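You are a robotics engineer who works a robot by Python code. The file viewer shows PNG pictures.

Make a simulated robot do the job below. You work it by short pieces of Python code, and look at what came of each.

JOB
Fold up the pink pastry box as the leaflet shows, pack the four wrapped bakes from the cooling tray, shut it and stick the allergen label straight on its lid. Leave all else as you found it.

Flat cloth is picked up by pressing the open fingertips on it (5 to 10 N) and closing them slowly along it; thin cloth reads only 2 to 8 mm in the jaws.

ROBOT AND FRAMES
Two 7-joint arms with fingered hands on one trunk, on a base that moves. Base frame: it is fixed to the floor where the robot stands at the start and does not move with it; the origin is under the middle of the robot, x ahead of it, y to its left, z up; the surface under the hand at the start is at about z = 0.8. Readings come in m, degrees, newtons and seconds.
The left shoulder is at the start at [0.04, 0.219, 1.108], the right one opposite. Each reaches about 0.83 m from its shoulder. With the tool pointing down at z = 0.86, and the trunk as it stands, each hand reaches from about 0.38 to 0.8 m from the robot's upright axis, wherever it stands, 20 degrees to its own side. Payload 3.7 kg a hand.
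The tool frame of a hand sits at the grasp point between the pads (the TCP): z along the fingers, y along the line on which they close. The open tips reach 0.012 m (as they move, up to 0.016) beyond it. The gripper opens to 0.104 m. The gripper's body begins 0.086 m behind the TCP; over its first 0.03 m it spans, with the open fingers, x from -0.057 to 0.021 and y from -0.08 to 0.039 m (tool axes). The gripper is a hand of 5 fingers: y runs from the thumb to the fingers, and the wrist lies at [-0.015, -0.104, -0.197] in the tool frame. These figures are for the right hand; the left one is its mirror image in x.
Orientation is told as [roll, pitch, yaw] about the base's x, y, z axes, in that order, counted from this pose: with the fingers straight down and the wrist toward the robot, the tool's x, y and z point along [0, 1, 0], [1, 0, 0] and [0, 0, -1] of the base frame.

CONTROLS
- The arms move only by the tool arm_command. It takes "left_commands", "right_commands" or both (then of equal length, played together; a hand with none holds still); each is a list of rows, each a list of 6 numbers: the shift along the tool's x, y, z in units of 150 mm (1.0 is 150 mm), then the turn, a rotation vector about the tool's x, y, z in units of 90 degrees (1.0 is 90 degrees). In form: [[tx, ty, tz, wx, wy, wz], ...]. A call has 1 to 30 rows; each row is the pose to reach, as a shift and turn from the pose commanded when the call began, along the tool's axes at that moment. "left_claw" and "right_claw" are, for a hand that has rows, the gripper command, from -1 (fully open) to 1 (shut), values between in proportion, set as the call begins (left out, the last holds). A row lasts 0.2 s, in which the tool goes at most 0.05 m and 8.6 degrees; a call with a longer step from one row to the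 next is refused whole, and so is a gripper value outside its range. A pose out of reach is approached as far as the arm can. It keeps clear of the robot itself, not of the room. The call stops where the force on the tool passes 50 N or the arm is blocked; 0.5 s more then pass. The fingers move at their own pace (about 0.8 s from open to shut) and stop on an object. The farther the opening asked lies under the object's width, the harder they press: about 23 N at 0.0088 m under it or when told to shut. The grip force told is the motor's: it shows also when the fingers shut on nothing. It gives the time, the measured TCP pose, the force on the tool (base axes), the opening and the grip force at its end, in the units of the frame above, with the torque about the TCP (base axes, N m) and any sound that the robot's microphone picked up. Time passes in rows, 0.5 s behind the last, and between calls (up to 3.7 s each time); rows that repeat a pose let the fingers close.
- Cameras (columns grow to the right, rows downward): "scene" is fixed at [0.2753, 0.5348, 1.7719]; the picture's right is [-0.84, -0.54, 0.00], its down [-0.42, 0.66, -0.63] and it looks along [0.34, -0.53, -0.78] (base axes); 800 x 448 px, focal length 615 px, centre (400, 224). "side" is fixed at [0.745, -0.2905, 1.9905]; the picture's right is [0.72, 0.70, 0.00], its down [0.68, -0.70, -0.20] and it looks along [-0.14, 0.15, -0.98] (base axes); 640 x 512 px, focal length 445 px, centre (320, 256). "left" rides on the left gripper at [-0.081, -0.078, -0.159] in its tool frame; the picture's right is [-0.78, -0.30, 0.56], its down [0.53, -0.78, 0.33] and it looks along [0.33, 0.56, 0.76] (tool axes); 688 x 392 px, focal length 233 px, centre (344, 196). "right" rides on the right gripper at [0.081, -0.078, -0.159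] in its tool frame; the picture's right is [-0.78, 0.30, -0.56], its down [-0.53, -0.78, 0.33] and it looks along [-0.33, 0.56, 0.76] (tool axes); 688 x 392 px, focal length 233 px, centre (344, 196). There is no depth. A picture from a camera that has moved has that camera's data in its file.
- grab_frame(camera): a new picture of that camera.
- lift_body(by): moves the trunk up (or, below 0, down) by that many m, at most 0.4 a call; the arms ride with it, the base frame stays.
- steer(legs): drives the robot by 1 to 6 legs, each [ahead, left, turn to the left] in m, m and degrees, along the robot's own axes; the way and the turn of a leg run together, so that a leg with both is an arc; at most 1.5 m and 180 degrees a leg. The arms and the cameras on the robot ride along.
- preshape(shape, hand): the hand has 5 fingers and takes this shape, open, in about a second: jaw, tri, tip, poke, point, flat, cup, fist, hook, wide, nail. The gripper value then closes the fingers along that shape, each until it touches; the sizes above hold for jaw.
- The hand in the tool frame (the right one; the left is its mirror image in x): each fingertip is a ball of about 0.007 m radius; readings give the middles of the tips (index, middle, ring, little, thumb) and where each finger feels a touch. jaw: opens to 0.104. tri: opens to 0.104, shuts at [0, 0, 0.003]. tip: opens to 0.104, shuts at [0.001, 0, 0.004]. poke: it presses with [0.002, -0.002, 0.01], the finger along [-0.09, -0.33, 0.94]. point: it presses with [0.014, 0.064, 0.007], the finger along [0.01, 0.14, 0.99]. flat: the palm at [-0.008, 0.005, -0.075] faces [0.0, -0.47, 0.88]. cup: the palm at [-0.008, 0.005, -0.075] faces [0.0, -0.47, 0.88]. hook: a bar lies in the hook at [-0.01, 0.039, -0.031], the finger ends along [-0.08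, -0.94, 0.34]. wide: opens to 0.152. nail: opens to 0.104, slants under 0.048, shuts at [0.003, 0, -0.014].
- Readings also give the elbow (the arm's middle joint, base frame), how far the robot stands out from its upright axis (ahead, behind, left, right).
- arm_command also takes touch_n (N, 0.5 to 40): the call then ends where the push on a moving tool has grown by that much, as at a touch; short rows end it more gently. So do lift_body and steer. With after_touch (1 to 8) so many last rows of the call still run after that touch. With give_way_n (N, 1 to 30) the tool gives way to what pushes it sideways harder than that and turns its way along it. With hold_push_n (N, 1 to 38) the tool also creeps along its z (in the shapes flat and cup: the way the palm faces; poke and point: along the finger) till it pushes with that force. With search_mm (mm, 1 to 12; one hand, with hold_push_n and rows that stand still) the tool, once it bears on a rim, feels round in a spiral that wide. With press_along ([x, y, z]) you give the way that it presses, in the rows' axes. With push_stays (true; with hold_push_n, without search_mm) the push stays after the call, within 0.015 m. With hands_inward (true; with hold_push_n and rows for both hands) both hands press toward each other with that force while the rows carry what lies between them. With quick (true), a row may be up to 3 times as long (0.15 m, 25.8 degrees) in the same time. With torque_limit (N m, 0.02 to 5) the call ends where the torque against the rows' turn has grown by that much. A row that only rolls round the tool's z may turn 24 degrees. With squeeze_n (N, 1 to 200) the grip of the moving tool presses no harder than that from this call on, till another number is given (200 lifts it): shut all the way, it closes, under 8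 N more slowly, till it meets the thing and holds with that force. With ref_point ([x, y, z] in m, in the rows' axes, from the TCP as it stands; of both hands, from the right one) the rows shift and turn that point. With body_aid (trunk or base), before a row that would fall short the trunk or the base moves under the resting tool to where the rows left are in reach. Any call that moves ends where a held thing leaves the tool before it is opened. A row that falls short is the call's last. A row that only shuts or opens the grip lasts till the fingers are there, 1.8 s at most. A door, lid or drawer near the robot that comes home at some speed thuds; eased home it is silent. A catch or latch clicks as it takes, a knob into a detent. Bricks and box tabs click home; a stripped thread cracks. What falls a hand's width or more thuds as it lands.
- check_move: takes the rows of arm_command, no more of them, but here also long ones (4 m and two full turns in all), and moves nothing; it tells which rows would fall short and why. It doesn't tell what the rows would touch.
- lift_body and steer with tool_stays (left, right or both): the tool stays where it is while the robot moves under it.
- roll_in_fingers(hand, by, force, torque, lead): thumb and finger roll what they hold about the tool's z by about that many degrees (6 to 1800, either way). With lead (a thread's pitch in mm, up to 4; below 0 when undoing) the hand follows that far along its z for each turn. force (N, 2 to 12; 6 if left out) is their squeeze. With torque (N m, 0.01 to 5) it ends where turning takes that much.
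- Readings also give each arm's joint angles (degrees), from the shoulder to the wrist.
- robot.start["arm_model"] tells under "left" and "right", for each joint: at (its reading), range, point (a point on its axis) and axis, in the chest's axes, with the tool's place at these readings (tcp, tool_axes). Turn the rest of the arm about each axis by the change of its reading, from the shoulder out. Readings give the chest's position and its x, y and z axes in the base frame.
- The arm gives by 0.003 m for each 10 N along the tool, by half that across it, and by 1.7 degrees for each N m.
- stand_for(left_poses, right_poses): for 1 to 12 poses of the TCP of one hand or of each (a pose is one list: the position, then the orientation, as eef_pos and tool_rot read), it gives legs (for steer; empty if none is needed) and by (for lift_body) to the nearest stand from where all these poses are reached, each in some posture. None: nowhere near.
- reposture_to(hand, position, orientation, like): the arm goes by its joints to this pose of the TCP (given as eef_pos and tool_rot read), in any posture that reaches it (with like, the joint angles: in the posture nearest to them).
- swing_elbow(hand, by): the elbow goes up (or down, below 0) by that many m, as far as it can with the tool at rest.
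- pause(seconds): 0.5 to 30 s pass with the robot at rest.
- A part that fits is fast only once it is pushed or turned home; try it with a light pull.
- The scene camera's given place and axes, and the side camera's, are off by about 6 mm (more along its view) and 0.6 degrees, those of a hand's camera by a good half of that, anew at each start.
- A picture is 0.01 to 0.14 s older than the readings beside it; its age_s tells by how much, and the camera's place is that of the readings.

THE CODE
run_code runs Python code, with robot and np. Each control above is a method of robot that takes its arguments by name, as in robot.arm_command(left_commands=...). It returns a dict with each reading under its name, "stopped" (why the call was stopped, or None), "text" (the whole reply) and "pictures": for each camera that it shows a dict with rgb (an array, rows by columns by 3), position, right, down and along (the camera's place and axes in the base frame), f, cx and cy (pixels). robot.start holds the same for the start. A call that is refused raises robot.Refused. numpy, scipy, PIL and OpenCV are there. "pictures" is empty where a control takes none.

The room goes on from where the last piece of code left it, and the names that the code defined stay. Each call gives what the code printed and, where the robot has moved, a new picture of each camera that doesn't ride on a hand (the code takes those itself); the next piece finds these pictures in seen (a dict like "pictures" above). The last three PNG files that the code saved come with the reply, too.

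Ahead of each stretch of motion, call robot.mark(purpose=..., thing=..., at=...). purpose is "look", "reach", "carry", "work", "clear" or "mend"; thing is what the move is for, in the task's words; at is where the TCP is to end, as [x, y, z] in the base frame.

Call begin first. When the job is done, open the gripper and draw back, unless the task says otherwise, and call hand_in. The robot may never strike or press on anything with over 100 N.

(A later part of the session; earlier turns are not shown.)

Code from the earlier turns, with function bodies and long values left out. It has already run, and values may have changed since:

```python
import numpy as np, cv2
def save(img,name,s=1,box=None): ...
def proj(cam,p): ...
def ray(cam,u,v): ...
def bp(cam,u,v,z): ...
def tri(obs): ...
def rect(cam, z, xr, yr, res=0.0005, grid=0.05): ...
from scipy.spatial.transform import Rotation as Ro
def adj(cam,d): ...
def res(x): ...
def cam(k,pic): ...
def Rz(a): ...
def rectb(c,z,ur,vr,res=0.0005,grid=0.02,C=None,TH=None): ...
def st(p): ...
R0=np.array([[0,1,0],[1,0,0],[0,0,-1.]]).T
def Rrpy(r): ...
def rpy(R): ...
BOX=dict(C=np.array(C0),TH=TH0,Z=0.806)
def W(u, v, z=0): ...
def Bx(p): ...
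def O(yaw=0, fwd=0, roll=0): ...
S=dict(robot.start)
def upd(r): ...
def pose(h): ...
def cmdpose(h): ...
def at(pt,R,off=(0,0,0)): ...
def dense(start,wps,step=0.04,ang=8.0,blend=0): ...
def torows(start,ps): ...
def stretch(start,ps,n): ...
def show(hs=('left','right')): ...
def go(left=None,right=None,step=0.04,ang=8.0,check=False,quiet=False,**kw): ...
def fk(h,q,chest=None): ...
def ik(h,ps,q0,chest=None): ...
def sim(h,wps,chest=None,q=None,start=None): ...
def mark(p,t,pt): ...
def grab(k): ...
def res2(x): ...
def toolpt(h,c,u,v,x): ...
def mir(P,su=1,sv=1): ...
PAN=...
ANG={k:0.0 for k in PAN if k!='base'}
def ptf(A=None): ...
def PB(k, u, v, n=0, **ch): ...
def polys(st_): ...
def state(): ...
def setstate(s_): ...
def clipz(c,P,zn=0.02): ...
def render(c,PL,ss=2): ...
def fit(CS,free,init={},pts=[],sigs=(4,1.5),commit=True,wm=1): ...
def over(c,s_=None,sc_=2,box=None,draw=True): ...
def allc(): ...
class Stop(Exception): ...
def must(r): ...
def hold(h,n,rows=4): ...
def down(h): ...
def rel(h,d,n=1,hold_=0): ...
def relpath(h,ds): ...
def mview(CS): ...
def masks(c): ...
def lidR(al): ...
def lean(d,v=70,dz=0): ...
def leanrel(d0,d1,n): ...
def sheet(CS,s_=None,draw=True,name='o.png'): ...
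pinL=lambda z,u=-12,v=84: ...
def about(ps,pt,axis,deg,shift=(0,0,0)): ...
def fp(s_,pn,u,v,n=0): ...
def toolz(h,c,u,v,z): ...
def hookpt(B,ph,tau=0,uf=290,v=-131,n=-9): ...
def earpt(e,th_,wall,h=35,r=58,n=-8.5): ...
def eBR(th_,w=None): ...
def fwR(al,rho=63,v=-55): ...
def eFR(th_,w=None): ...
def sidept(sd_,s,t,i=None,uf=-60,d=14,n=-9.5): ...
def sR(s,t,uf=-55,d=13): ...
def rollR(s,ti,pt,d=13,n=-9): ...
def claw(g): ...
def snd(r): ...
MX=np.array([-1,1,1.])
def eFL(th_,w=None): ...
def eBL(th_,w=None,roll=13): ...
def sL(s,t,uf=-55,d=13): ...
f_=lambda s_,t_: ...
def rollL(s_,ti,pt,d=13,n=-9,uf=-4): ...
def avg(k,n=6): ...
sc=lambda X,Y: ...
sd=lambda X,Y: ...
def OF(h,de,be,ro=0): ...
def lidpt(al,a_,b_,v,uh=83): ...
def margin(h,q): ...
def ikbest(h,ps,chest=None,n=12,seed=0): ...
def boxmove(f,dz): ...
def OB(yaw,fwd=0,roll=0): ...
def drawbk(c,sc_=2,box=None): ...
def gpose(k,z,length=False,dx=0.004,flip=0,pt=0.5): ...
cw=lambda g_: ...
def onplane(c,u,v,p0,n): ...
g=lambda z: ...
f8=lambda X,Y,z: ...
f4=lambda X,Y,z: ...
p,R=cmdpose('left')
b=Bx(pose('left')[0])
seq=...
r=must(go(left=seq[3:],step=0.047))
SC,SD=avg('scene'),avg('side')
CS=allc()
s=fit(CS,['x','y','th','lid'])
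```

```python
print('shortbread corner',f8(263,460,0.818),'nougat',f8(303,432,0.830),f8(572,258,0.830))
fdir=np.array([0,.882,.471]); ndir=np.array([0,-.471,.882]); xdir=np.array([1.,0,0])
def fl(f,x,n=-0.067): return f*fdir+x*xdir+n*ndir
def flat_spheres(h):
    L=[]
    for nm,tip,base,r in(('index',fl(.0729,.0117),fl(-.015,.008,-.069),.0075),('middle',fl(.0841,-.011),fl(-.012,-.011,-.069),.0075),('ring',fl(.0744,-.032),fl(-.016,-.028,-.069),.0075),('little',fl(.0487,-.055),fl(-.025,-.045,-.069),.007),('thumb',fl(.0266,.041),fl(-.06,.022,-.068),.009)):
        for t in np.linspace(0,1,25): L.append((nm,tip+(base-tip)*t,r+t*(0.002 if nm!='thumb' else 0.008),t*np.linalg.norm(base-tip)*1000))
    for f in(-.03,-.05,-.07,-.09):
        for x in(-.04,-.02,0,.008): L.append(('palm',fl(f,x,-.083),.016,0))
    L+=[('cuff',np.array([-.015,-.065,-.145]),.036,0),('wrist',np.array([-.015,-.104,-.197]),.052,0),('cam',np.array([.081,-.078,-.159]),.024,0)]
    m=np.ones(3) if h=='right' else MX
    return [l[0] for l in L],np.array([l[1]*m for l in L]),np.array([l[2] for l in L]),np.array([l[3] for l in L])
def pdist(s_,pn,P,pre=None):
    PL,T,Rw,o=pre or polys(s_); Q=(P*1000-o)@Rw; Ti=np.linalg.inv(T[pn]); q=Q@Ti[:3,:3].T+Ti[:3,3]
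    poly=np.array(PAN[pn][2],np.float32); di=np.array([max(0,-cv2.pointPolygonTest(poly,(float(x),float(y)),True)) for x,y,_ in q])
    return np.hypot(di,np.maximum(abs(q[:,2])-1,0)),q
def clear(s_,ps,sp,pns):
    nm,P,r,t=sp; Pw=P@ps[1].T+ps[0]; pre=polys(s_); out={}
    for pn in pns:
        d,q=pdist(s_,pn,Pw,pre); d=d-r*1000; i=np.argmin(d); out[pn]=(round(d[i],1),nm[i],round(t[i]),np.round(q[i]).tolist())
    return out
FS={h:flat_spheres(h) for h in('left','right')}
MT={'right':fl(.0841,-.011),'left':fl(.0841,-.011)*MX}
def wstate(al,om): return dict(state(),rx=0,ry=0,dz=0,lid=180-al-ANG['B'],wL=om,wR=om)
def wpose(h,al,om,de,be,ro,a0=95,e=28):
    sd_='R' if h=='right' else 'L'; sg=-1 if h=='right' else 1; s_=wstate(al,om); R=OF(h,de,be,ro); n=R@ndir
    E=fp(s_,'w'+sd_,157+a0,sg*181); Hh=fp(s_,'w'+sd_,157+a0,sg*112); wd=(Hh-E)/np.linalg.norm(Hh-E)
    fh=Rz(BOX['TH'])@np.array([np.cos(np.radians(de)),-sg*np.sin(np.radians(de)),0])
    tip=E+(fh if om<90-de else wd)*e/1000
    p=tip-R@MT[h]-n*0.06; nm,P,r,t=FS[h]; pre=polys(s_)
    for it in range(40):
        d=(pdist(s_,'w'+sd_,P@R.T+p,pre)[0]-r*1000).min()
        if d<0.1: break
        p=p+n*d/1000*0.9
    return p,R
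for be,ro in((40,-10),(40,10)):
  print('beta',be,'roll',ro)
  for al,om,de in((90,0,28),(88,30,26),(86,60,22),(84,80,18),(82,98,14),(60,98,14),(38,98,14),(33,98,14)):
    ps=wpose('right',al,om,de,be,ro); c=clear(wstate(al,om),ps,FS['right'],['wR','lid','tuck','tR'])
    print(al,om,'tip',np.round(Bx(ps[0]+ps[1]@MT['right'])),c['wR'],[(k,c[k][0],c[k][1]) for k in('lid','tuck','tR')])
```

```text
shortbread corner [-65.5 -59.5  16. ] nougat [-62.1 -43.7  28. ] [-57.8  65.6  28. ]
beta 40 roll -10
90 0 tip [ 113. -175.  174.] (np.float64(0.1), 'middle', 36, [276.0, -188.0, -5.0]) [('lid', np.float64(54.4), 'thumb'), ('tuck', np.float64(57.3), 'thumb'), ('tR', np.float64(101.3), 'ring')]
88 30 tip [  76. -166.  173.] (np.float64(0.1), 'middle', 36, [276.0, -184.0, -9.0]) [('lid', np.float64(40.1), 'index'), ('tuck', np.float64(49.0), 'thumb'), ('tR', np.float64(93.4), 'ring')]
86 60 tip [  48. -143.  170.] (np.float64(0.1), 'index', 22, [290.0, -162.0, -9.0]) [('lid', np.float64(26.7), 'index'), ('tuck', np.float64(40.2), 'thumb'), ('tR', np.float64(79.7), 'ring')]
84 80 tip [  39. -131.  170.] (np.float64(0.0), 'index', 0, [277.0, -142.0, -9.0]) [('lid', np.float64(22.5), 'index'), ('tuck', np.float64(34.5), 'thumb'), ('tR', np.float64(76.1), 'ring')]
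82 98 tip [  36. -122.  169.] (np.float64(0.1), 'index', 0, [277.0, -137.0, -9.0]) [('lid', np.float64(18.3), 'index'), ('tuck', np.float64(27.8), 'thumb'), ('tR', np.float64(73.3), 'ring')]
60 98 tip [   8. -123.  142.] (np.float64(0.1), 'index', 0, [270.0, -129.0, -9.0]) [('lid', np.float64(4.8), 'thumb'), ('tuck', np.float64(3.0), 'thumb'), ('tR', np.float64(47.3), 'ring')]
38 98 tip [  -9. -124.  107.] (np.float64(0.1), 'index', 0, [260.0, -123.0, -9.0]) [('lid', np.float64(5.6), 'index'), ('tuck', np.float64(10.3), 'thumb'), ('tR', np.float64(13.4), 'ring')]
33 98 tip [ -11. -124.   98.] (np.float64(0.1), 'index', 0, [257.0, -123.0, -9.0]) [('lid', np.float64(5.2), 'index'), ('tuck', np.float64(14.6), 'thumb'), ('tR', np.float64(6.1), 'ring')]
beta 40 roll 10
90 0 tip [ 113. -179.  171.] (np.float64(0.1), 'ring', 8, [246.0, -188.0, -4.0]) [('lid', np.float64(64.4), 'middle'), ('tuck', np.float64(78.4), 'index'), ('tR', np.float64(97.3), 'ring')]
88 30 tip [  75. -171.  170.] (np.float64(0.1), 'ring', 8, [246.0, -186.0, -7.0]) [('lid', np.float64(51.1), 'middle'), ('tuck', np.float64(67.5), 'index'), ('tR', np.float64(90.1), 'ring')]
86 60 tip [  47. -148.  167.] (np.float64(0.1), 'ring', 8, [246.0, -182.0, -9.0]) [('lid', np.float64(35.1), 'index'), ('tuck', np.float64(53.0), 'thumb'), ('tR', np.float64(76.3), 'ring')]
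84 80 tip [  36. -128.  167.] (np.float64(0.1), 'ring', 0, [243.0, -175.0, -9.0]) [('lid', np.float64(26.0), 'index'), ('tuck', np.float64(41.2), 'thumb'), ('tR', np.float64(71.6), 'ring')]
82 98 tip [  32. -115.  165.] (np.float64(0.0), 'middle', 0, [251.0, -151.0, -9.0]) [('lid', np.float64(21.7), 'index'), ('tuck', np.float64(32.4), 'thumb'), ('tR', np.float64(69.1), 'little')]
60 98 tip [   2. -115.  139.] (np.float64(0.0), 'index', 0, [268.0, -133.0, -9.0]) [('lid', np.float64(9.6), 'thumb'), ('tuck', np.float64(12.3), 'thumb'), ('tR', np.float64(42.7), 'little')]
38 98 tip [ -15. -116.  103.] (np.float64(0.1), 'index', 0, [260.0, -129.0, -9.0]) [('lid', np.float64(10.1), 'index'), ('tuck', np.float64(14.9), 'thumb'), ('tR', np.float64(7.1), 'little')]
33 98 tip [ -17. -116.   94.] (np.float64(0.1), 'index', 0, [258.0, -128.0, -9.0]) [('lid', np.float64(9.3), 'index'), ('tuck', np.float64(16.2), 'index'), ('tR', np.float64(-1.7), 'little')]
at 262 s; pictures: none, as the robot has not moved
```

```python
WS=[(90,0,28,36,3,28),(89,15,27,36,3,28),(88,30,26,36,4,28),(87,45,24,37,5,27),(86,60,22,38,7,26),(85,75,19,40,9,25),(84,88,16,42,11,24),(82,99,14,44,13,24),(71,99,14,46,14,24),(60,99,13,48,15,24),(49,99,12,50,16,24),(38,99,12,52,16,24),(33,99,12,53,16,24)]
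def WP(h,w): return wpose(h,w[0],w[1],w[2],w[3],w[4],a0=96,e=w[5])
for w in WS:
    ps=WP('right',w); c=clear(wstate(*w[:2]),ps,FS['right'],['wR','lid','tuck','tR'])
    print(w[:2],'tip',np.round(Bx(ps[0]+ps[1]@MT['right'])),c['wR'][1:],[(k,float(c[k][0]),c[k][1]) for k in('lid','tuck','tR')])
for h in('left','right'):
    ps=[WP(h,w) for w in WS]; pre=(ps[0][0]-ps[0][1]@ndir*0.025,ps[0][1])
    print(h,'turn',np.degrees(np.linalg.norm(Ro.from_matrix(pose(h)[1].T@pre[1]).as_rotvec())),'TCP',np.round(Bx(pre[0])))
    sim(h,[pre]+ps[4::4])
    go(**{h:[pre]+ps},check=True,step=0.05)
```

```text
(90, 0) tip [ 113. -176.  173.] ('ring', 8, [246.0, -187.0, -5.0]) [('lid', 61.8, 'middle'), ('tuck', 71.3, 'thumb'), ('tR', 97.5, 'ring')]
(89, 15) tip [  93. -174.  173.] ('ring', 8, [246.0, -186.0, -7.0]) [('lid', 55.2, 'middle'), ('tuck', 68.1, 'thumb'), ('tR', 94.7, 'ring')]
(88, 30) tip [  75. -169.  172.] ('ring', 8, [246.0, -185.0, -8.0]) [('lid', 48.1, 'index'), ('tuck', 62.9, 'index'), ('tR', 90.1, 'ring')]
(87, 45) tip [  59. -160.  170.] ('ring', 8, [246.0, -184.0, -8.0]) [('lid', 41.3, 'index'), ('tuck', 57.3, 'index'), ('tR', 84.1, 'ring')]
(86, 60) tip [  45. -148.  168.] ('ring', 4, [244.0, -181.0, -9.0]) [('lid', 35.5, 'index'), ('tuck', 52.7, 'index'), ('tR', 77.1, 'ring')]
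(85, 75) tip [  36. -134.  168.] ('ring', 0, [244.0, -178.0, -9.0]) [('lid', 30.5, 'index'), ('tuck', 46.4, 'thumb'), ('tR', 74.0, 'ring')]
(84, 88) tip [  30. -122.  167.] ('middle', 0, [252.0, -156.0, -9.0]) [('lid', 27.4, 'index'), ('tuck', 39.5, 'thumb'), ('tR', 72.6, 'ring')]
(82, 99) tip [  27. -114.  165.] ('middle', 0, [251.0, -155.0, -9.0]) [('lid', 24.2, 'index'), ('tuck', 31.4, 'thumb'), ('tR', 71.3, 'ring')]
(71, 99) tip [  11. -114.  153.] ('middle', 0, [251.0, -156.0, -9.0]) [('lid', 17.5, 'thumb'), ('tuck', 18.3, 'thumb'), ('tR', 59.5, 'ring')]
(60, 99) tip [  -2. -114.  137.] ('middle', 0, [252.0, -156.0, -9.0]) [('lid', 6.7, 'thumb'), ('tuck', 11.4, 'thumb'), ('tR', 45.0, 'ring')]
(49, 99) tip [ -13. -113.  120.] ('middle', 0, [252.0, -157.0, -9.0]) [('lid', 6.9, 'thumb'), ('tuck', 11.9, 'thumb'), ('tR', 28.3, 'ring')]
(38, 99) tip [ -19. -113.  100.] ('middle', 0, [252.0, -157.0, -9.0]) [('lid', 6.9, 'index'), ('tuck', 11.7, 'index'), ('tR', 10.2, 'ring')]
(33, 99) tip [ -21. -113.   91.] ('index', 0, [254.0, -132.0, -9.0]) [('lid', 4.2, 'index'), ('tuck', 10.0, 'index'), ('tR', 2.0, 'ring')]
left turn 121.01734889397255 TCP [ 40. 168. 234.]
left [ 111.   51. -119.   96.  135.  -21.   71.] err 0.0 elbow [0.33 0.46 1.19] t 0.54
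left [ 130.   39. -144.  116.  161.    7.   68.] err 15.3 elbow [0.33 0.41 1.28] t 0.50
left [ 130.   28. -144.  115.  161.   13.   89.] err 54.5 elbow [0.34 0.36 1.29] t 0.45
left [ 121.   28. -144.  117.  161.   17.   90.] err 67.1 elbow [0.36 0.35 1.26] t 0.45
29 rows: every row is in reach
left fingertips at the last pose, as now bent (base frame): [[0.506, -0.016, 0.922], [0.492, -0.016, 0.911], [0.479, -0.012, 0.902], [0.46, 0.006, 0.901], [0.412, -0.058, 1.041]]
right turn 123.08659446461286 TCP [  40. -168.  234.]
right [-52. 144.   8.  78.  47.  50. 169.] err 29.9 elbow [ 0.15 -0.38  1.27] t -0.31
right [-37. 144.   5. 104.  54.  33. 169.] err 1.4 elbow [ 0.11 -0.37  1.32] t -0.31
right [-34. 144.  12. 117.  71.  13. 169.] err 0.5 elbow [ 0.1  -0.37  1.33] t -0.31
right [-39. 144.  13. 120.  95.   9. 148.] err 0.0 elbow [ 0.12 -0.37  1.31] t -0.31
29 rows: right hand would fall short: row 16, 17, 18 (row 16: joint 2, 7 at its end (1 is at the shoulder); short by 0.014 m and 6.0 degrees; another posture of the arm reaches the last pose; with body_aid the robot looks for a place from which the rows are in reach)
right fingertips at the last pose, as now bent (base frame): [[0.465, -0.179, 0.948], [0.451, -0.175, 0.938], [0.436, -0.175, 0.929], [0.421, -0.184, 0.923], [0.421, -0.141, 1.013]]
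at 262 s; pictures: scene, side
```

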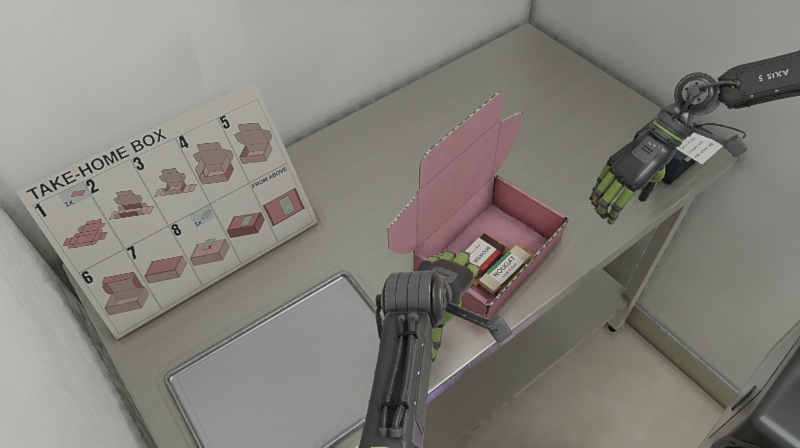

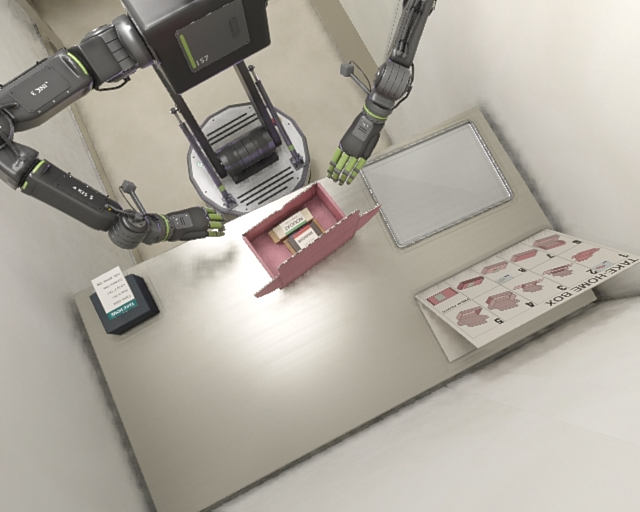

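```python
def pre_pose(h,d=0.03):
    p,R=WP(h,WS[0]); return (p-R@ndir*d,R)
def track(h,q,poses,pr=True):
    m=999
    for ps in poses:
        q,e=ik(h,ps,q); m=min(m,margin(h,q))
        if pr: print('   ',np.round(q),'err %.1f'%e,'elbow t %.2f z %.2f'%(st(fk(h,q)[2][3])[1],fk(h,q)[2][3][2]))
    return m
cand={}
for h,q0s in(('right',[(55,50,-40,95,100,-60,94),(35,45,-15,95,100,-70,80)]),('left',[(55,40,-40,95,86,-60,100),(70,45,-62,100,86,-60,100)])):
    for q0 in q0s:
        q,e=ik(h,pre_pose(h),np.array(q0,float)); print(h,np.round(q),e); track(h,q,[WP(h,w) for w in WS[:12][::1]][3::4]); cand[h,q0]=q
def jpath(h,qa,qb,n=11):
    for f in np.linspace(0,1,n):
        q=qa+(qb-qa)*f; p,R,js=fk(h,q); nm,P,r,t=FS[h]; Pw=P@R.T+p
        c=clear(wstate(90,0),(p,R),FS[h],['wR','wL','lid','sR','sL','F'])
        ts=np.array([st(x)[1] for x in Pw])
        print('  %.1f'%f,'tcp',np.round(Bx(p)),'min z %.3f'%(Pw[:,2]-r).min(),'t %.2f..%.2f'%((ts-r).min(),(ts+r).max()),'elbow t %.2f'%st(js[3])[1],'box clr',min(float(v[0]) for v in c.values()))
jpath('right',np.array(S['right_joint angles']),cand['right',(55,50,-40,95,100,-60,94)])
jpath('left',np.array(S['left_joint angles']),cand['left',(55,40,-40,95,86,-60,100)])
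```

```text
right [ 62.  47. -36.  69. 105. -73.  57.] 0.011102806871970232
    [ 51.  57. -35.  98. 101. -60.  79.] err 0.0 elbow t -0.39 z 1.02
    [ 51.  54. -37. 114.  78. -60. 121.] err 0.0 elbow t -0.38 z 1.02
    [ 45.  57. -39. 120.  73. -60. 132.] err 0.0 elbow t -0.39 z 1.01
right [ 57.  40. -22.  69.  94. -81.  59.] 0.010433477507016052
    [ 43.  47. -17.  98.  91. -73.  80.] err 0.0 elbow t -0.35 z 0.98
    [ 42.  42. -20. 114.  71. -74. 117.] err 0.0 elbow t -0.34 z 0.96
    [ 33.  45. -21. 120.  68. -75. 126.] err 0.0 elbow t -0.35 z 0.94
left [ 56.  44. -39.  95.  84. -60.  90.] 0.0014158660191770846
    [ 51.  43. -39. 115.  67. -61. 116.] err 0.0 elbow t 0.52 z 0.99
    [ 54.  29. -43. 120.  45. -77. 148.] err 0.0 elbow t 0.46 z 0.97
    [ 47.  29. -46. 125.  41. -81. 157.] err 0.0 elbow t 0.45 z 0.94
left [ 66.  50. -55.  95.  92. -50.  91.] 0.0033053458616999556
    [ 62.  50. -54. 115.  70. -51. 121.] err 0.0 elbow t 0.54 z 1.03
    [ 63.  36. -55. 120.  49. -69. 156.] err 0.0 elbow t 0.49 z 1.02
    [ 57.  35. -57. 125.  44. -74. 165.] err 0.0 elbow t 0.48 z 0.99
  0.0 tcp [-153. -190.  107.] min z 0.923 t -0.31..-0.04 elbow t -0.39 box clr 49.8
  0.1 tcp [ -80. -230.  169.] min z 1.014 t -0.37..-0.08 elbow t -0.42 box clr 86.7
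  0.2 tcp [ -29. -301.  231.] min z 1.074 t -0.42..-0.17 elbow t -0.44 box clr 131.2
  0.3 tcp [  -7. -387.  271.] min z 1.086 t -0.46..-0.27 elbow t -0.46 box clr 229.1
  0.4 tcp [  -4. -465.  276.] min z 1.073 t -0.49..-0.32 elbow t -0.46 box clr 309.1
  0.5 tcp [  -4. -511.  248.] min z 1.054 t -0.53..-0.35 elbow t -0.46 box clr 335.4
  0.6 tcp [   5. -511.  203.] min z 1.005 t -0.54..-0.37 elbow t -0.45 box clr 331.6
  0.7 tcp [  26. -464.  166.] min z 0.940 t -0.49..-0.36 elbow t -0.43 box clr 303.9
  0.8 tcp [  48. -379.  155.] min z 0.905 t -0.45..-0.33 elbow t -0.41 box clr 236.6
  0.9 tcp [  57. -275.  179.] min z 0.910 t -0.40..-0.23 elbow t -0.38 box clr 143.0
  1.0 tcp [  42. -172.  233.] min z 0.952 t -0.34..-0.10 elbow t -0.34 box clr 30.0
  0.0 tcp [-73. 218. 151.] min z 0.965 t 0.17..0.42 elbow t 0.56 box clr 73.5
  0.1 tcp [-68. 201. 158.] min z 0.974 t 0.16..0.41 elbow t 0.55 box clr 59.4
  0.2 tcp [-63. 186. 167.] min z 0.983 t 0.16..0.41 elbow t 0.55 box clr 46.5
  0.3 tcp [-56. 172. 176.] min z 0.988 t 0.16..0.41 elbow t 0.55 box clr 34.9
  0.4 tcp [-48. 160. 186.] min z 0.991 t 0.16..0.41 elbow t 0.54 box clr 22.4
  0.5 tcp [-37. 151. 197.] min z 0.990 t 0.17..0.41 elbow t 0.54 box clr 8.6
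  0.6 tcp [-25. 145. 207.] min z 0.986 t 0.19..0.42 elbow t 0.54 box clr -5.8
  0.7 tcp [-11. 144. 217.] min z 0.980 t 0.20..0.42 elbow t 0.53 box clr -7.8
  0.8 tcp [  5. 148. 225.] min z 0.973 t 0.23..0.43 elbow t 0.53 box clr -4.9
  0.9 tcp [ 23. 157. 231.] min z 0.963 t 0.25..0.45 elbow t 0.52 box clr 9.1
  1.0 tcp [ 42. 172. 233.] min z 0.952 t 0.28..0.46 elbow t 0.52 box clr 30.0
at 262 s; pictures: none, as the robot has not moved
```

```python
def jdev(h,qa,qb,n=13):
    pa,pb=fk(h,qa)[0],fk(h,qb)[0]; dev=0; zmin=9; clr=999; tmin=9; pre=polys(wstate(90,0)); nm,P,r,t=FS[h]; P=P[::4]; r=r[::4]
    for f in np.linspace(0,1,n):
        p,R,js=fk(h,qa+(qb-qa)*f); d=pb-pa; k=np.clip((p-pa)@d/(d@d+1e-9),0,1); dev=max(dev,np.linalg.norm(p-pa-k*d)); Pw=P@R.T+p
        zmin=min(zmin,Pw[:,2].min()); tmin=min(tmin,min(st(x)[1] for x in Pw))
        clr=min(clr,min((pdist(None,pn,Pw,pre)[0]-r*1000).min() for pn in('wR','lid','sR','F','tuck')))
    return round(dev,3),round(zmin,3),round(tmin,2),round(clr)
qa=np.array(S['right_joint angles'])
ps=pre_pose('right',0.05)
for q0 in [(62,47,-36,69,105,-73,57),(62,47,-36,69,-75,73,-123),(85,55,-75,69,130,-50,57),(85,55,-75,69,-50,50,-123),(105,50,-110,69,150,-40,57),(105,50,-110,69,-30,40,-123),(-55,135,40,69,10,40,-140),(-60,130,30,69,-150,-40,40)]:
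    q,e=ik('right',ps,np.array(q0,float)); print(np.round(q),'e %.1f'%e,jdev('right',qa,q),'margin along fold %.0f'%track('right',q,[WP('right',w) for w in WS[:12:2]+[WS[11]]],False))
```

```text
[ 64.  45. -36.  63. 105. -76.  53.] e 0.0 (np.float64(0.353), np.float64(0.903), np.float64(-0.56), 50) margin along fold 23
[  64.   45.  -36.   63.  -75.   76. -127.] e 0.0 (np.float64(0.213), np.float64(0.892), np.float64(-0.41), 50) margin along fold 23
[ 82.  54. -75.  63. 133. -62.  45.] e 0.0 (np.float64(0.327), np.float64(0.884), np.float64(-0.54), 50) margin along fold 23
[  82.   54.  -75.   63.  -47.   62. -135.] e 0.0 (np.float64(0.213), np.float64(0.873), np.float64(-0.41), 50) margin along fold 23
[  98.   54. -105.   63.  154.  -56.   36.] e 0.0 (np.float64(0.312), np.float64(0.845), np.float64(-0.52), 50) margin along fold 3
[  98.   54. -105.   63.  -26.   56. -144.] e 0.0 (np.float64(0.21), np.float64(0.852), np.float64(-0.41), 50) margin along fold 3
[ -63.  135.   34.   63.   11.   54. -164.] e 0.0 (np.float64(0.045), np.float64(0.898), np.float64(-0.23), 39) margin along fold 9
[ -61.  138.   27.   63. -161.  -55.   12.] e 0.0 (np.float64(0.158), np.float64(0.891), np.float64(-0.28), 28) margin along fold 3
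at 262 s; pictures: none, as the robot has not moved
```

```python
Rb=Rz(BOX['TH'])
for sh in((0,-50,0),(-30,-70,10),(-50,-90,20),(-70,-60,20)):
    p_,R_=pre_pose('right',0.03); ps=(p_+Rb@np.array(sh)/1000,R_)
    q,e=ik('right',ps,np.array((60,48,-36,75,-75,70,-120.))); print(sh,np.round(q),'e %.1f'%e,jdev('right',qa,q))
p_,R_=pre_pose('right',0.03); psR=(p_+Rb@np.array((-30,-70,10))/1000,R_); qR,e=ik('right',psR,np.array((60,48,-36,75,-75,70,-120.)))
jpath('right',qa,qR)
print('fold'); track('right',qR,[WP('right',w) for w in WS[:12:3]+[WS[11]]])
q1,_=ik('right',WP('right',WS[11]),np.array((45,57,-39,120,-107,60,-48.)))
print('tuck pusher'); track('right',q1,[(W(-50,-20,230),O(15,10)),(W(-80,-20,170),O(15,25)),(W(-55,-20,115),O(15,40))])
print('backstop'); track('right',q1,[(W(20,-100,200),O(20,0)),(W(65,-75,60),O(45,0))])
print(Bx(np.array([.23,-.53,.876])))
```

```text
(0, -50, 0) [  64.   47.  -35.   59.  -73.   79. -130.] e 0.0 (np.float64(0.205), np.float64(0.9), np.float64(-0.43), 54)
(-30, -70, 10) [  61.   53.  -33.   65.  -70.   80. -129.] e 0.0 (np.float64(0.172), np.float64(0.917), np.float64(-0.42), 54)
(-50, -90, 20) [  60.   57.  -31.   67.  -68.   82. -129.] e 0.0 (np.float64(0.148), np.float64(0.931), np.float64(-0.42), 54)
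(-70, -60, 20) [  54.   61.  -30.   79.  -66.   76. -124.] e 0.0 (np.float64(0.136), np.float64(0.93), np.float64(-0.38), 54)
  0.0 tcp [-153. -190.  107.] min z 0.923 t -0.31..-0.04 elbow t -0.39 box clr 49.8
  0.1 tcp [-121. -258.  136.] min z 0.947 t -0.37..-0.10 elbow t -0.42 box clr 81.5
  0.2 tcp [-100. -316.  163.] min z 0.953 t -0.42..-0.15 elbow t -0.44 box clr 121.7
  0.3 tcp [ -87. -360.  185.] min z 0.948 t -0.46..-0.20 elbow t -0.45 box clr 161.1
  0.4 tcp [ -77. -388.  199.] min z 0.936 t -0.51..-0.24 elbow t -0.46 box clr 193.6
  0.5 tcp [ -65. -398.  207.] min z 0.921 t -0.53..-0.27 elbow t -0.46 box clr 212.8
  0.6 tcp [ -51. -390.  211.] min z 0.910 t -0.53..-0.28 elbow t -0.45 box clr 221.8
  0.7 tcp [ -35. -366.  215.] min z 0.902 t -0.51..-0.28 elbow t -0.44 box clr 222.0
  0.8 tcp [ -18. -330.  220.] min z 0.910 t -0.49..-0.27 elbow t -0.42 box clr 184.6
  0.9 tcp [  -2. -287.  230.] min z 0.929 t -0.46..-0.23 elbow t -0.40 box clr 135.4
  1.0 tcp [  12. -242.  243.] min z 0.962 t -0.42..-0.17 elbow t -0.37 box clr 84.9
fold
    [  59.   48.  -36.   77.  -76.   70. -117.] err 0.0 elbow t -0.35 z 1.03
    [  51.   57.  -35.   98.  -79.   60. -101.] err 0.0 elbow t -0.39 z 1.02
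    [ 51.  56. -37. 112. -97.  58. -67.] err 0.0 elbow t -0.39 z 1.02
    [  49.   57.  -38.  119. -104.   60.  -52.] err 0.0 elbow t -0.39 z 1.02
    [  45.   58.  -40.  120. -107.   59.  -48.] err 0.0 elbow t -0.39 z 1.01
tuck pusher
    [  83.   40.  -65.  118. -124.   83. -126.] err 0.0 elbow t -0.31 z 1.10
    [  67.   48.  -69.  136. -155.   75. -114.] err 0.0 elbow t -0.35 z 1.04
    [  10.   21.  -16.  129. -161.   54. -169.] err 34.5 elbow t -0.25 z 0.84
backstop
    [  79.   41.  -61.   94. -113.   79. -156.] err 0.0 elbow t -0.31 z 1.09
    [ 101.   33. -122.   85.  -90.   27. -169.] err 46.8 elbow t -0.27 z 1.17
[-207.35931623 -454.46087489   74.        ]
at 262 s; pictures: none, as the robot has not moved
```

```python
def jdev(h,qa,qb,n=13):
    pa,pb=fk(h,qa)[0],fk(h,qb)[0]; dev=0; zmin=9; clr=999; tmin=9; pre=polys(wstate(90,0)); nm,P,r,t=FS[h]; ix=list(range(0,len(P)-3,6))+[-3,-2,-1]; P=P[ix]; r=r[ix]
    for f in np.linspace(0,1,n):
        p,R,js=fk(h,qa+(qb-qa)*f); d=pb-pa; k=np.clip((p-pa)@d/(d@d+1e-9),0,1); dev=max(dev,np.linalg.norm(p-pa-k*d)); Pw=P@R.T+p
        zmin=min(zmin,(Pw[:,2]-r).min()); tmin=min(tmin,min(st(x)[1]-rr for x,rr in zip(Pw,r)))
        clr=min(clr,min((pdist(None,pn,Pw,pre)[0]-r*1000).min() for pn in('wR','lid','sR','F','tuck')))
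    return float(round(dev,3)),float(round(zmin,3)),float(round(tmin,3)),round(clr)
for sh in((-120,0,0),(-120,-60,0),(-160,-20,0),(-160,-70,-30),(-190,-20,-40),(-100,-90,0)):
    ps=(p_+Rb@np.array(sh)/1000,R_)
    for q0 in((25,45,-10,115,80,-75,80),(45,60,-40,115,100,-50,80)):
        q,e=ik('right',ps,np.array(q0,float)); print(sh,np.round(q),'e %.1f'%e,jdev('right',qa,q))
print('right wall from table edge:',[np.round(st(bp(SD,x,y,0.801)),3) for x,y in((73,296),(150,490))])
```

```text
(-120, 0, 0) [ 31.  48.  -0. 100.  96. -84.  71.] e 0.0 (0.255, 0.929, -0.445, 57)
(-120, 0, 0) [ 43.  70. -30. 100. 117. -61.  64.] e 0.0 (0.219, 0.929, -0.433, 57)
(-120, -60, 0) [ 32.  51.   3.  90. 100. -89.  62.] e 0.0 (0.252, 0.929, -0.502, 57)
(-120, -60, 0) [ 41.  71. -27.  90. 123. -68.  54.] e 0.0 (0.216, 0.929, -0.466, 57)
(-160, -20, 0) [ 22.  51.  10. 105. 100. -86.  70.] e 0.0 (0.233, 0.929, -0.43, 57)
(-160, -20, 0) [ 37.  82. -32. 105. 130. -55.  55.] e 0.0 (0.188, 0.929, -0.425, 57)
(-160, -70, -30) [ 18.  51.  14.  96. 101. -89.  60.] e 0.0 (0.236, 0.919, -0.482, 57)
(-160, -70, -30) [ 33.  84. -34.  96. 138. -58.  41.] e 0.0 (0.186, 0.915, -0.459, 57)
(-190, -20, -40) [  9.  47.  19. 110.  99. -86.  67.] e 0.0 (0.232, 0.913, -0.422, 57)
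(-190, -20, -40) [  2.  63.  12. 110. 111. -69.  62.] e 0.0 (0.197, 0.914, -0.411, 57)
(-100, -90, 0) [ 39.  50.   1.  80.  99. -92.  57.] e 0.0 (0.269, 0.929, -0.554, 57)
(-100, -90, 0) [ 46.  67. -28.  80. 120. -75.  50.] e 0.0 (0.237, 0.929, -0.523, 57)
right wall from table edge: [array([ 0.395, -0.545]), array([ 0.931, -0.534])]
at 262 s; pictures: none, as the robot has not moved
```

```python
def torot(R): return [float(x) for x in Ro.from_matrix(R@R0.T).as_euler('xyz',degrees=True)]
print(torot(pose('right')[1]),S['right_tool_rot'],torot(pose('left')[1]),S['left_tool_rot'])
psR=(p_+Rb@np.array((-165,-20,0))/1000,R_); qR,e=ik('right',psR,np.array((36,80,-30,106,128,-56,56.))); print(np.round(qR),e,jdev('right',qa,qR))
pl,Rl=pre_pose('left',0.03); psL=(pl+Rb@np.array((-70,45,0))/1000,Rl); qL,e=ik('left',psL,np.array((42,45,-28,105,82,-62,88.))); print(np.round(qL),e)
jpath('left',np.array(S['left_joint angles']),qL,6)
track('left',qL,[WP('left',w) for w in WS[:12:3]+[WS[11]]]); track('right',qR,[WP('right',w) for w in WS[:12:3]+[WS[11]]])
print(torot(R_),torot(Rl))
```

```text
[0.9000000000000077, -1.4999999999999958, 66.99999999999999] [0.9, -1.5, 67.0] [-0.1000000000000065, 1.2722218725854067e-14, -81.4] [-0.1, 0.0, -81.4]
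[ 34.  84. -30. 106. 131. -54.  55.] 0.001719389915903941 (0.185, 0.929, -0.421, 57)
[ 40.  52. -23. 111.  86. -64.  92.] 0.001625445726775913
  0.0 tcp [-73. 218. 151.] min z 0.965 t 0.17..0.42 elbow t 0.56 box clr 73.5
  0.2 tcp [-83. 184. 164.] min z 0.980 t 0.15..0.41 elbow t 0.56 box clr 66.8
  0.4 tcp [-84. 163. 184.] min z 0.985 t 0.16..0.41 elbow t 0.55 box clr 59.8
  0.6 tcp [-74. 160. 205.] min z 0.979 t 0.19..0.43 elbow t 0.55 box clr 44.1
  0.8 tcp [-54. 177. 223.] min z 0.968 t 0.24..0.46 elbow t 0.55 box clr 26.6
  1.0 tcp [-28. 217. 233.] min z 0.952 t 0.31..0.49 elbow t 0.55 box clr 62.2
    [ 52.  37. -32.  99.  76. -65.  95.] err 0.0 elbow t 0.49 z 0.98
    [ 47.  38. -32. 115.  65. -67. 113.] err 0.0 elbow t 0.50 z 0.96
    [ 49.  28. -36. 121.  47. -78. 138.] err 0.0 elbow t 0.45 z 0.95
    [ 46.  25. -38. 124.  41. -85. 149.] err 0.0 elbow t 0.43 z 0.93
    [ 43.  24. -40. 125.  38. -85. 152.] err 0.0 elbow t 0.43 z 0.92
    [ 63.  51. -45.  77. 110. -65.  62.] err 0.0 elbow t -0.36 z 1.04
    [ 57.  61. -46.  98. 107. -55.  77.] err 0.0 elbow t -0.40 z 1.05
    [ 58.  61. -48. 112.  86. -52. 113.] err 0.0 elbow t -0.40 z 1.05
    [ 56.  61. -49. 119.  78. -54. 130.] err 0.0 elbow t -0.40 z 1.05
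    [ 53.  62. -51. 120.  75. -53. 134.] err 0.0 elbow t -0.40 z 1.04
[73.48584057040526, 32.57698380696523, -15.19690219528596] [-73.48584057040527, 32.57698380696526, -3.328829337990813]
at 262 s; pictures: none, as the robot has not moved
```

```python
mark('reach','pink pastry box: right lid wing',psR[0])
r=must(upd(robot.preshape(shape='flat',hand='right')))
r=upd(robot.reposture_to(hand='right',position=[float(x) for x in psR[0]],orientation=torot(psR[1]),like=[float(x) for x in qR])); print(snd(r)); must(r)
mark('reach','pink pastry box: left lid wing',psL[0])
r=must(upd(robot.preshape(shape='flat',hand='left')))
r=upd(robot.reposture_to(hand='left',position=[float(x) for x in psL[0]],orientation=torot(psL[1]),like=[float(x) for x in qL])); print(snd(r)); show()
print(r['right_fingertips'],r['left_fingertips'],r['chest position'])
CS=allc(); s=fit(CS,['x','y','th','lid']); sheet(CS,s,True)
```

```text
[]
[]
left box [-27.4 217.2 233.7] rot [-73.2, 32.7, -3.5] F(box) [-0.1  0.1 -0.1] gap 0.0 grip 0.0 flat elbow t,z 0.577 1.0525 q [55.4, 64.1, -46.7, 110.8, 96.2, -48.5, 91.5]
   index [ 60.7 245.3 197.1] middle [ 56.7 246.9 171.8] thumb [ 45.6 258.1 246.6]
right box [-124.  -191.9  234.2] rot [73.3, 32.7, -15.0] F(box) [-0.5 -0.2  0. ] gap 0.0 grip 0.2 flat elbow t,z -0.452 1.0709 q [21.3, 78.8, -12.7, 106.9, 124.5, -58.7, 59.3]
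   index [ -34.5 -221.4  197.8] middle [ -40.2 -221.6  172.9] thumb [ -51.6 -232.8  246.7]
   t 271.3 stopped None []
[[0.0124, 0.0971, -0.025], [-0.0108, 0.1058, -0.0188], [-0.0337, 0.0962, -0.0243], [-0.0552, 0.0747, -0.0365], [0.0399, 0.0573, -0.0469]] [[-0.0118, 0.0959, -0.0236], [0.0111, 0.1064, -0.0187], [0.0321, 0.098, -0.0232], [0.0542, 0.0738, -0.0337], [-0.0404, 0.0576, -0.0471]] [-0.0061, 0.0693, 1.1257]
{'x': 507.4, 'y': -112.7, 'th': -9.1, 'lid': 4.1}
at 271 s; pictures: scene, side, o.png
```

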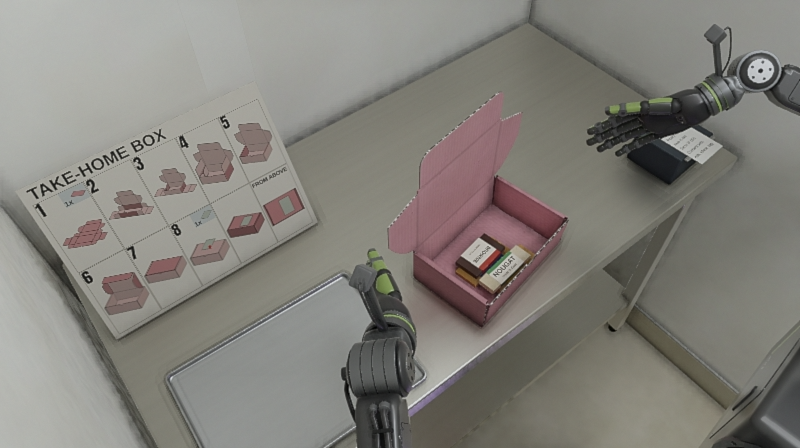

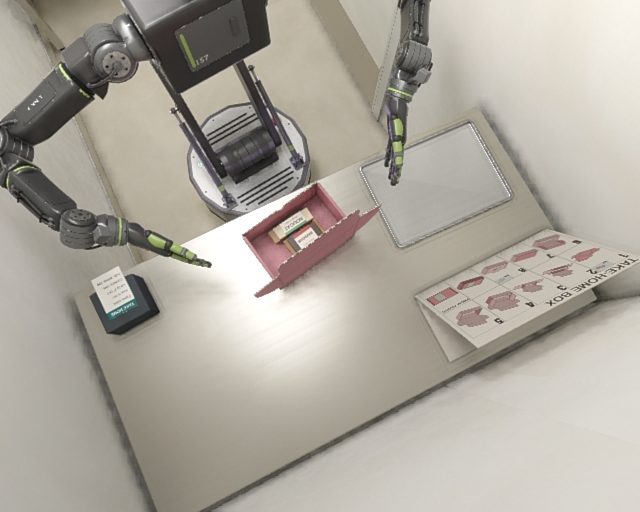

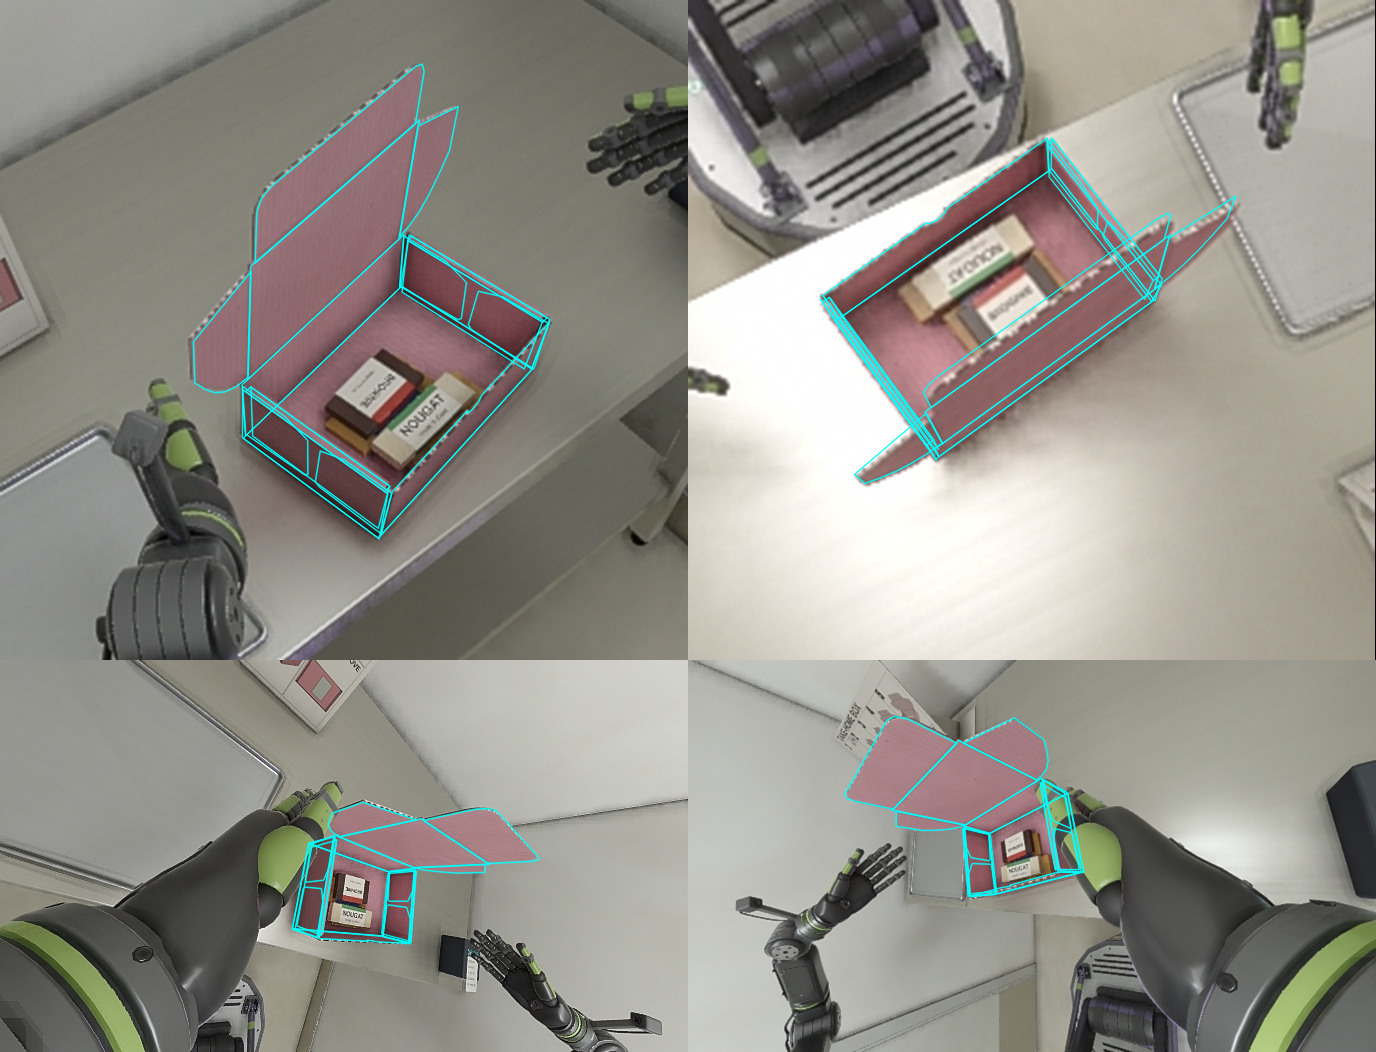

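```python
s=state(); s.update(x=507.8,y=-113.6,th=-9.2,lid=3.7); setstate(s)
WPS={h:[WP(h,w) for w in WS] for h in('left','right')}
L_=[pre_pose('left',0.018)]; R__=[pre_pose('right',0.018)]
go(left=L_+WPS['left'][:12],right=R__+WPS['right'][:12],check=True)
mark('reach','pink pastry box: lid wings',R__[0][0])
r=must(go(left=L_,right=R__,step=0.04))
mark('work','pink pastry box: lid wings',WPS['right'][11][0])
r=must(go(left=WPS['left'][:4],right=WPS['right'][:4],step=0.011))
CS=allc(); s=fit(CS,['x','y','th','lid','wL','wR'],dict(lid=8,wL=45,wR=45),commit=False); sheet(CS,s,True)
```

```text
17 rows: every row is in reach
left fingertips at the last pose, as now bent (base frame): [[0.52, 0.003, 0.925], [0.508, 0.001, 0.902], [0.485, 0.003, 0.897], [0.452, 0.007, 0.905], [0.516, 0.014, 0.977]]
right fingertips at the last pose, as now bent (base frame): [[0.484, -0.23, 0.924], [0.473, -0.223, 0.902], [0.45, -0.218, 0.897], [0.417, -0.214, 0.903], [0.477, -0.239, 0.976]]
left box [ 37.4 163.6 233.2] rot [-73.9, 32.4, -3.3] F(box) [ 0.2 -0.2  0.5] gap 0.0 grip 0.1 flat elbow t,z 0.537 1.0337 q [62.1, 48.6, -50.5, 97.6, 88.2, -51.4, 93.2]
   index [125.5 192.2 196.9] middle [121.7 193.5 171.6] thumb [110.  205.3 246.1]
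right box [  41.  -164.1  232.3] rot [73.8, 32.4, -15.2] F(box) [ 0.5  0.1 -0.4] gap 0.0 grip 0.2 flat elbow t,z -0.339 1.0243 q [58.4, 45.2, -31.6, 72.4, 101.4, -73.6, 59.9]
   index [ 130.4 -194.1  196.2] middle [ 124.9 -194.1  171.3] thumb [ 112.9 -205.7  245. ]
   t 273.5 stopped None []
left box [-19.6 126.  235.8] rot [-73.8, 34.3, 2.5] F(box) [-0.1  4.9  0.4] gap 0.0 grip 0.1 flat elbow t,z 0.542 1.0323 q [60.7, 50.2, -52.2, 115.5, 69.6, -52.6, 121.5]
   index [ 63.9 163.1 196.6] middle [ 59.2 163.8 171.3] thumb [ 48.8 174.8 246.2]
right box [ -22.9 -124.   235.7] rot [73.5, 34.1, -21.0] F(box) [ 0.5 -6.3 -0.9] gap 0.0 grip 0.0 flat elbow t,z -0.387 1.0165 q [48.4, 56.1, -30.8, 99.5, 98.0, -62.7, 81.3]
   index [  62.1 -162.6  197. ] middle [  55.8 -161.9  172.2] thumb [  45.  -172.5  246.3]
   t 275.8 stopped None ['left_touch: [-, -, [0.0351, 0.0852, -0.0366], -, -]', 'right_touch: [-, -, [-0.0333, 0.0855, -0.0355], -, -]']
{'x': 469.8, 'y': -104.6, 'th': -8.3, 'lid': 13.0, 'wL': 14.8, 'wR': 8.4}
at 276 s; pictures: scene, side, o.png
```

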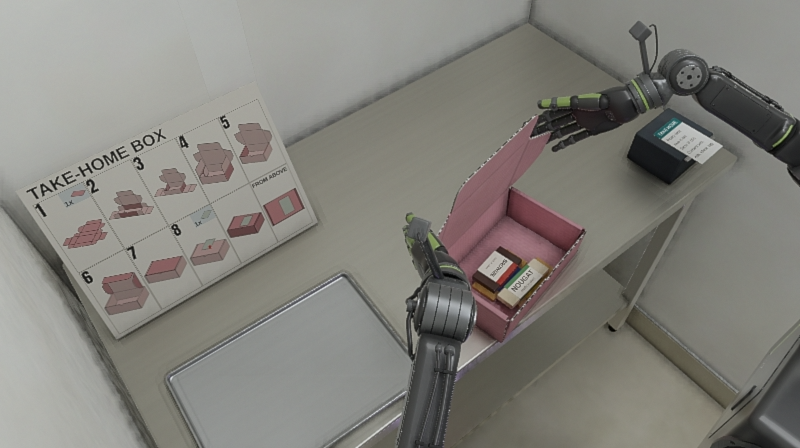

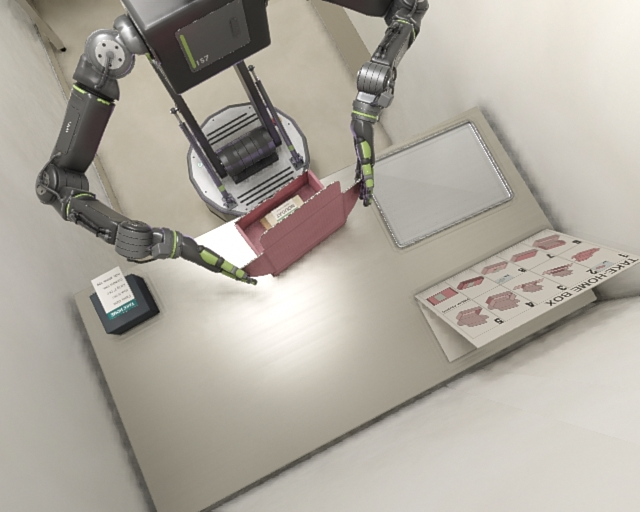

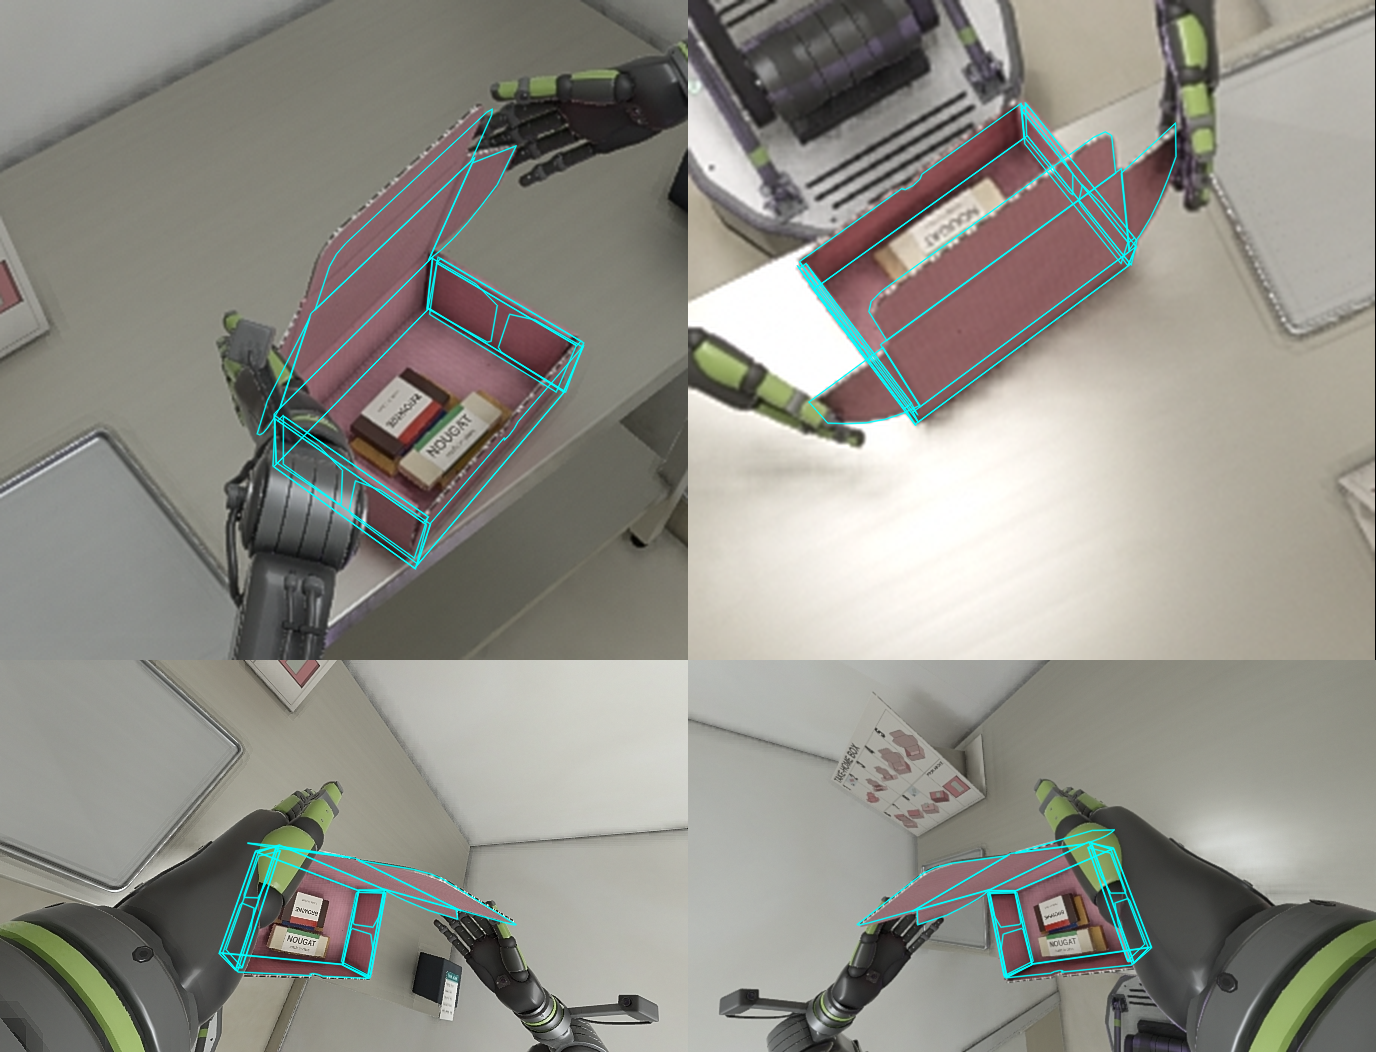

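```python
SC,SD=avg('scene'),avg('side'); CS=allc(); CS['scene'],CS['side']=SC,SD
s=fit(CS,['x','y','th','lid','wL','wR','tuck','B'],dict(x=469.8,y=-104.6,th=-8.3,lid=13,wL=14,wR=9),commit=False); sheet(CS,s,True)
setstate(s); show()
for h in('left','right'):
    p,R=pose(h); q=p+R@np.array(S[h+'_touch'][2]); print(h,np.round(Bx(q),1),np.round(pdist(dict(s),'w'+h[0].upper(),q[None])[1],1), clear(s,(p,R),FS[h],['w'+h[0].upper()]))
save(over(SD,s,7,(225,150,385,295)),'a.png')
```

```text
{'x': 467.5, 'y': -104.6, 'th': -8.1, 'lid': 14.0, 'wL': 13.4, 'wR': 8.8, 'tuck': 0.7, 'B': 85.4}
left box [ 24.  123.1 235.8] rot [-73.8, 34.3, 2.5] F(box) [0.  4.9 0.4] gap 0.0 grip 0.1 flat elbow t,z 0.542 1.0323 q [60.7, 50.2, -52.2, 115.5, 69.6, -52.6, 121.5]
   index [108.3 158.5 196.6] middle [103.6 159.3 171.3] thumb [ 93.4 170.5 246.2]
right box [  15.8 -126.8  235.7] rot [73.5, 34.1, -21.0] F(box) [ 0.4 -6.3 -0.9] gap 0.0 grip 0.0 flat elbow t,z -0.387 1.0165 q [48.4, 56.1, -30.8, 99.5, 98.0, -62.7, 81.3]
   index [  99.9 -167.1  197. ] middle [  93.7 -166.3  172.2] thumb [  82.7 -176.7  246.3]
   t 275.8 stopped None ['left_touch: [-, -, [0.0351, 0.0852, -0.0366], -, -]', 'right_touch: [-, -, [-0.0333, 0.0855, -0.0355], -, -]']
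left [ 72.  177.7 168.4] [[248.6 175.5 -17. ]] {'wL': (np.float64(-5.6), 'ring', 45, [273.0, 183.0, -3.0])}
right [  63.1 -182.3  169.7] [[ 251.3 -182.5   -4.2]] {'wR': (np.float64(-8.0), 'ring', 23, [258.0, -181.0, 0.0])}
at 276 s; pictures: o.png, a.png
```

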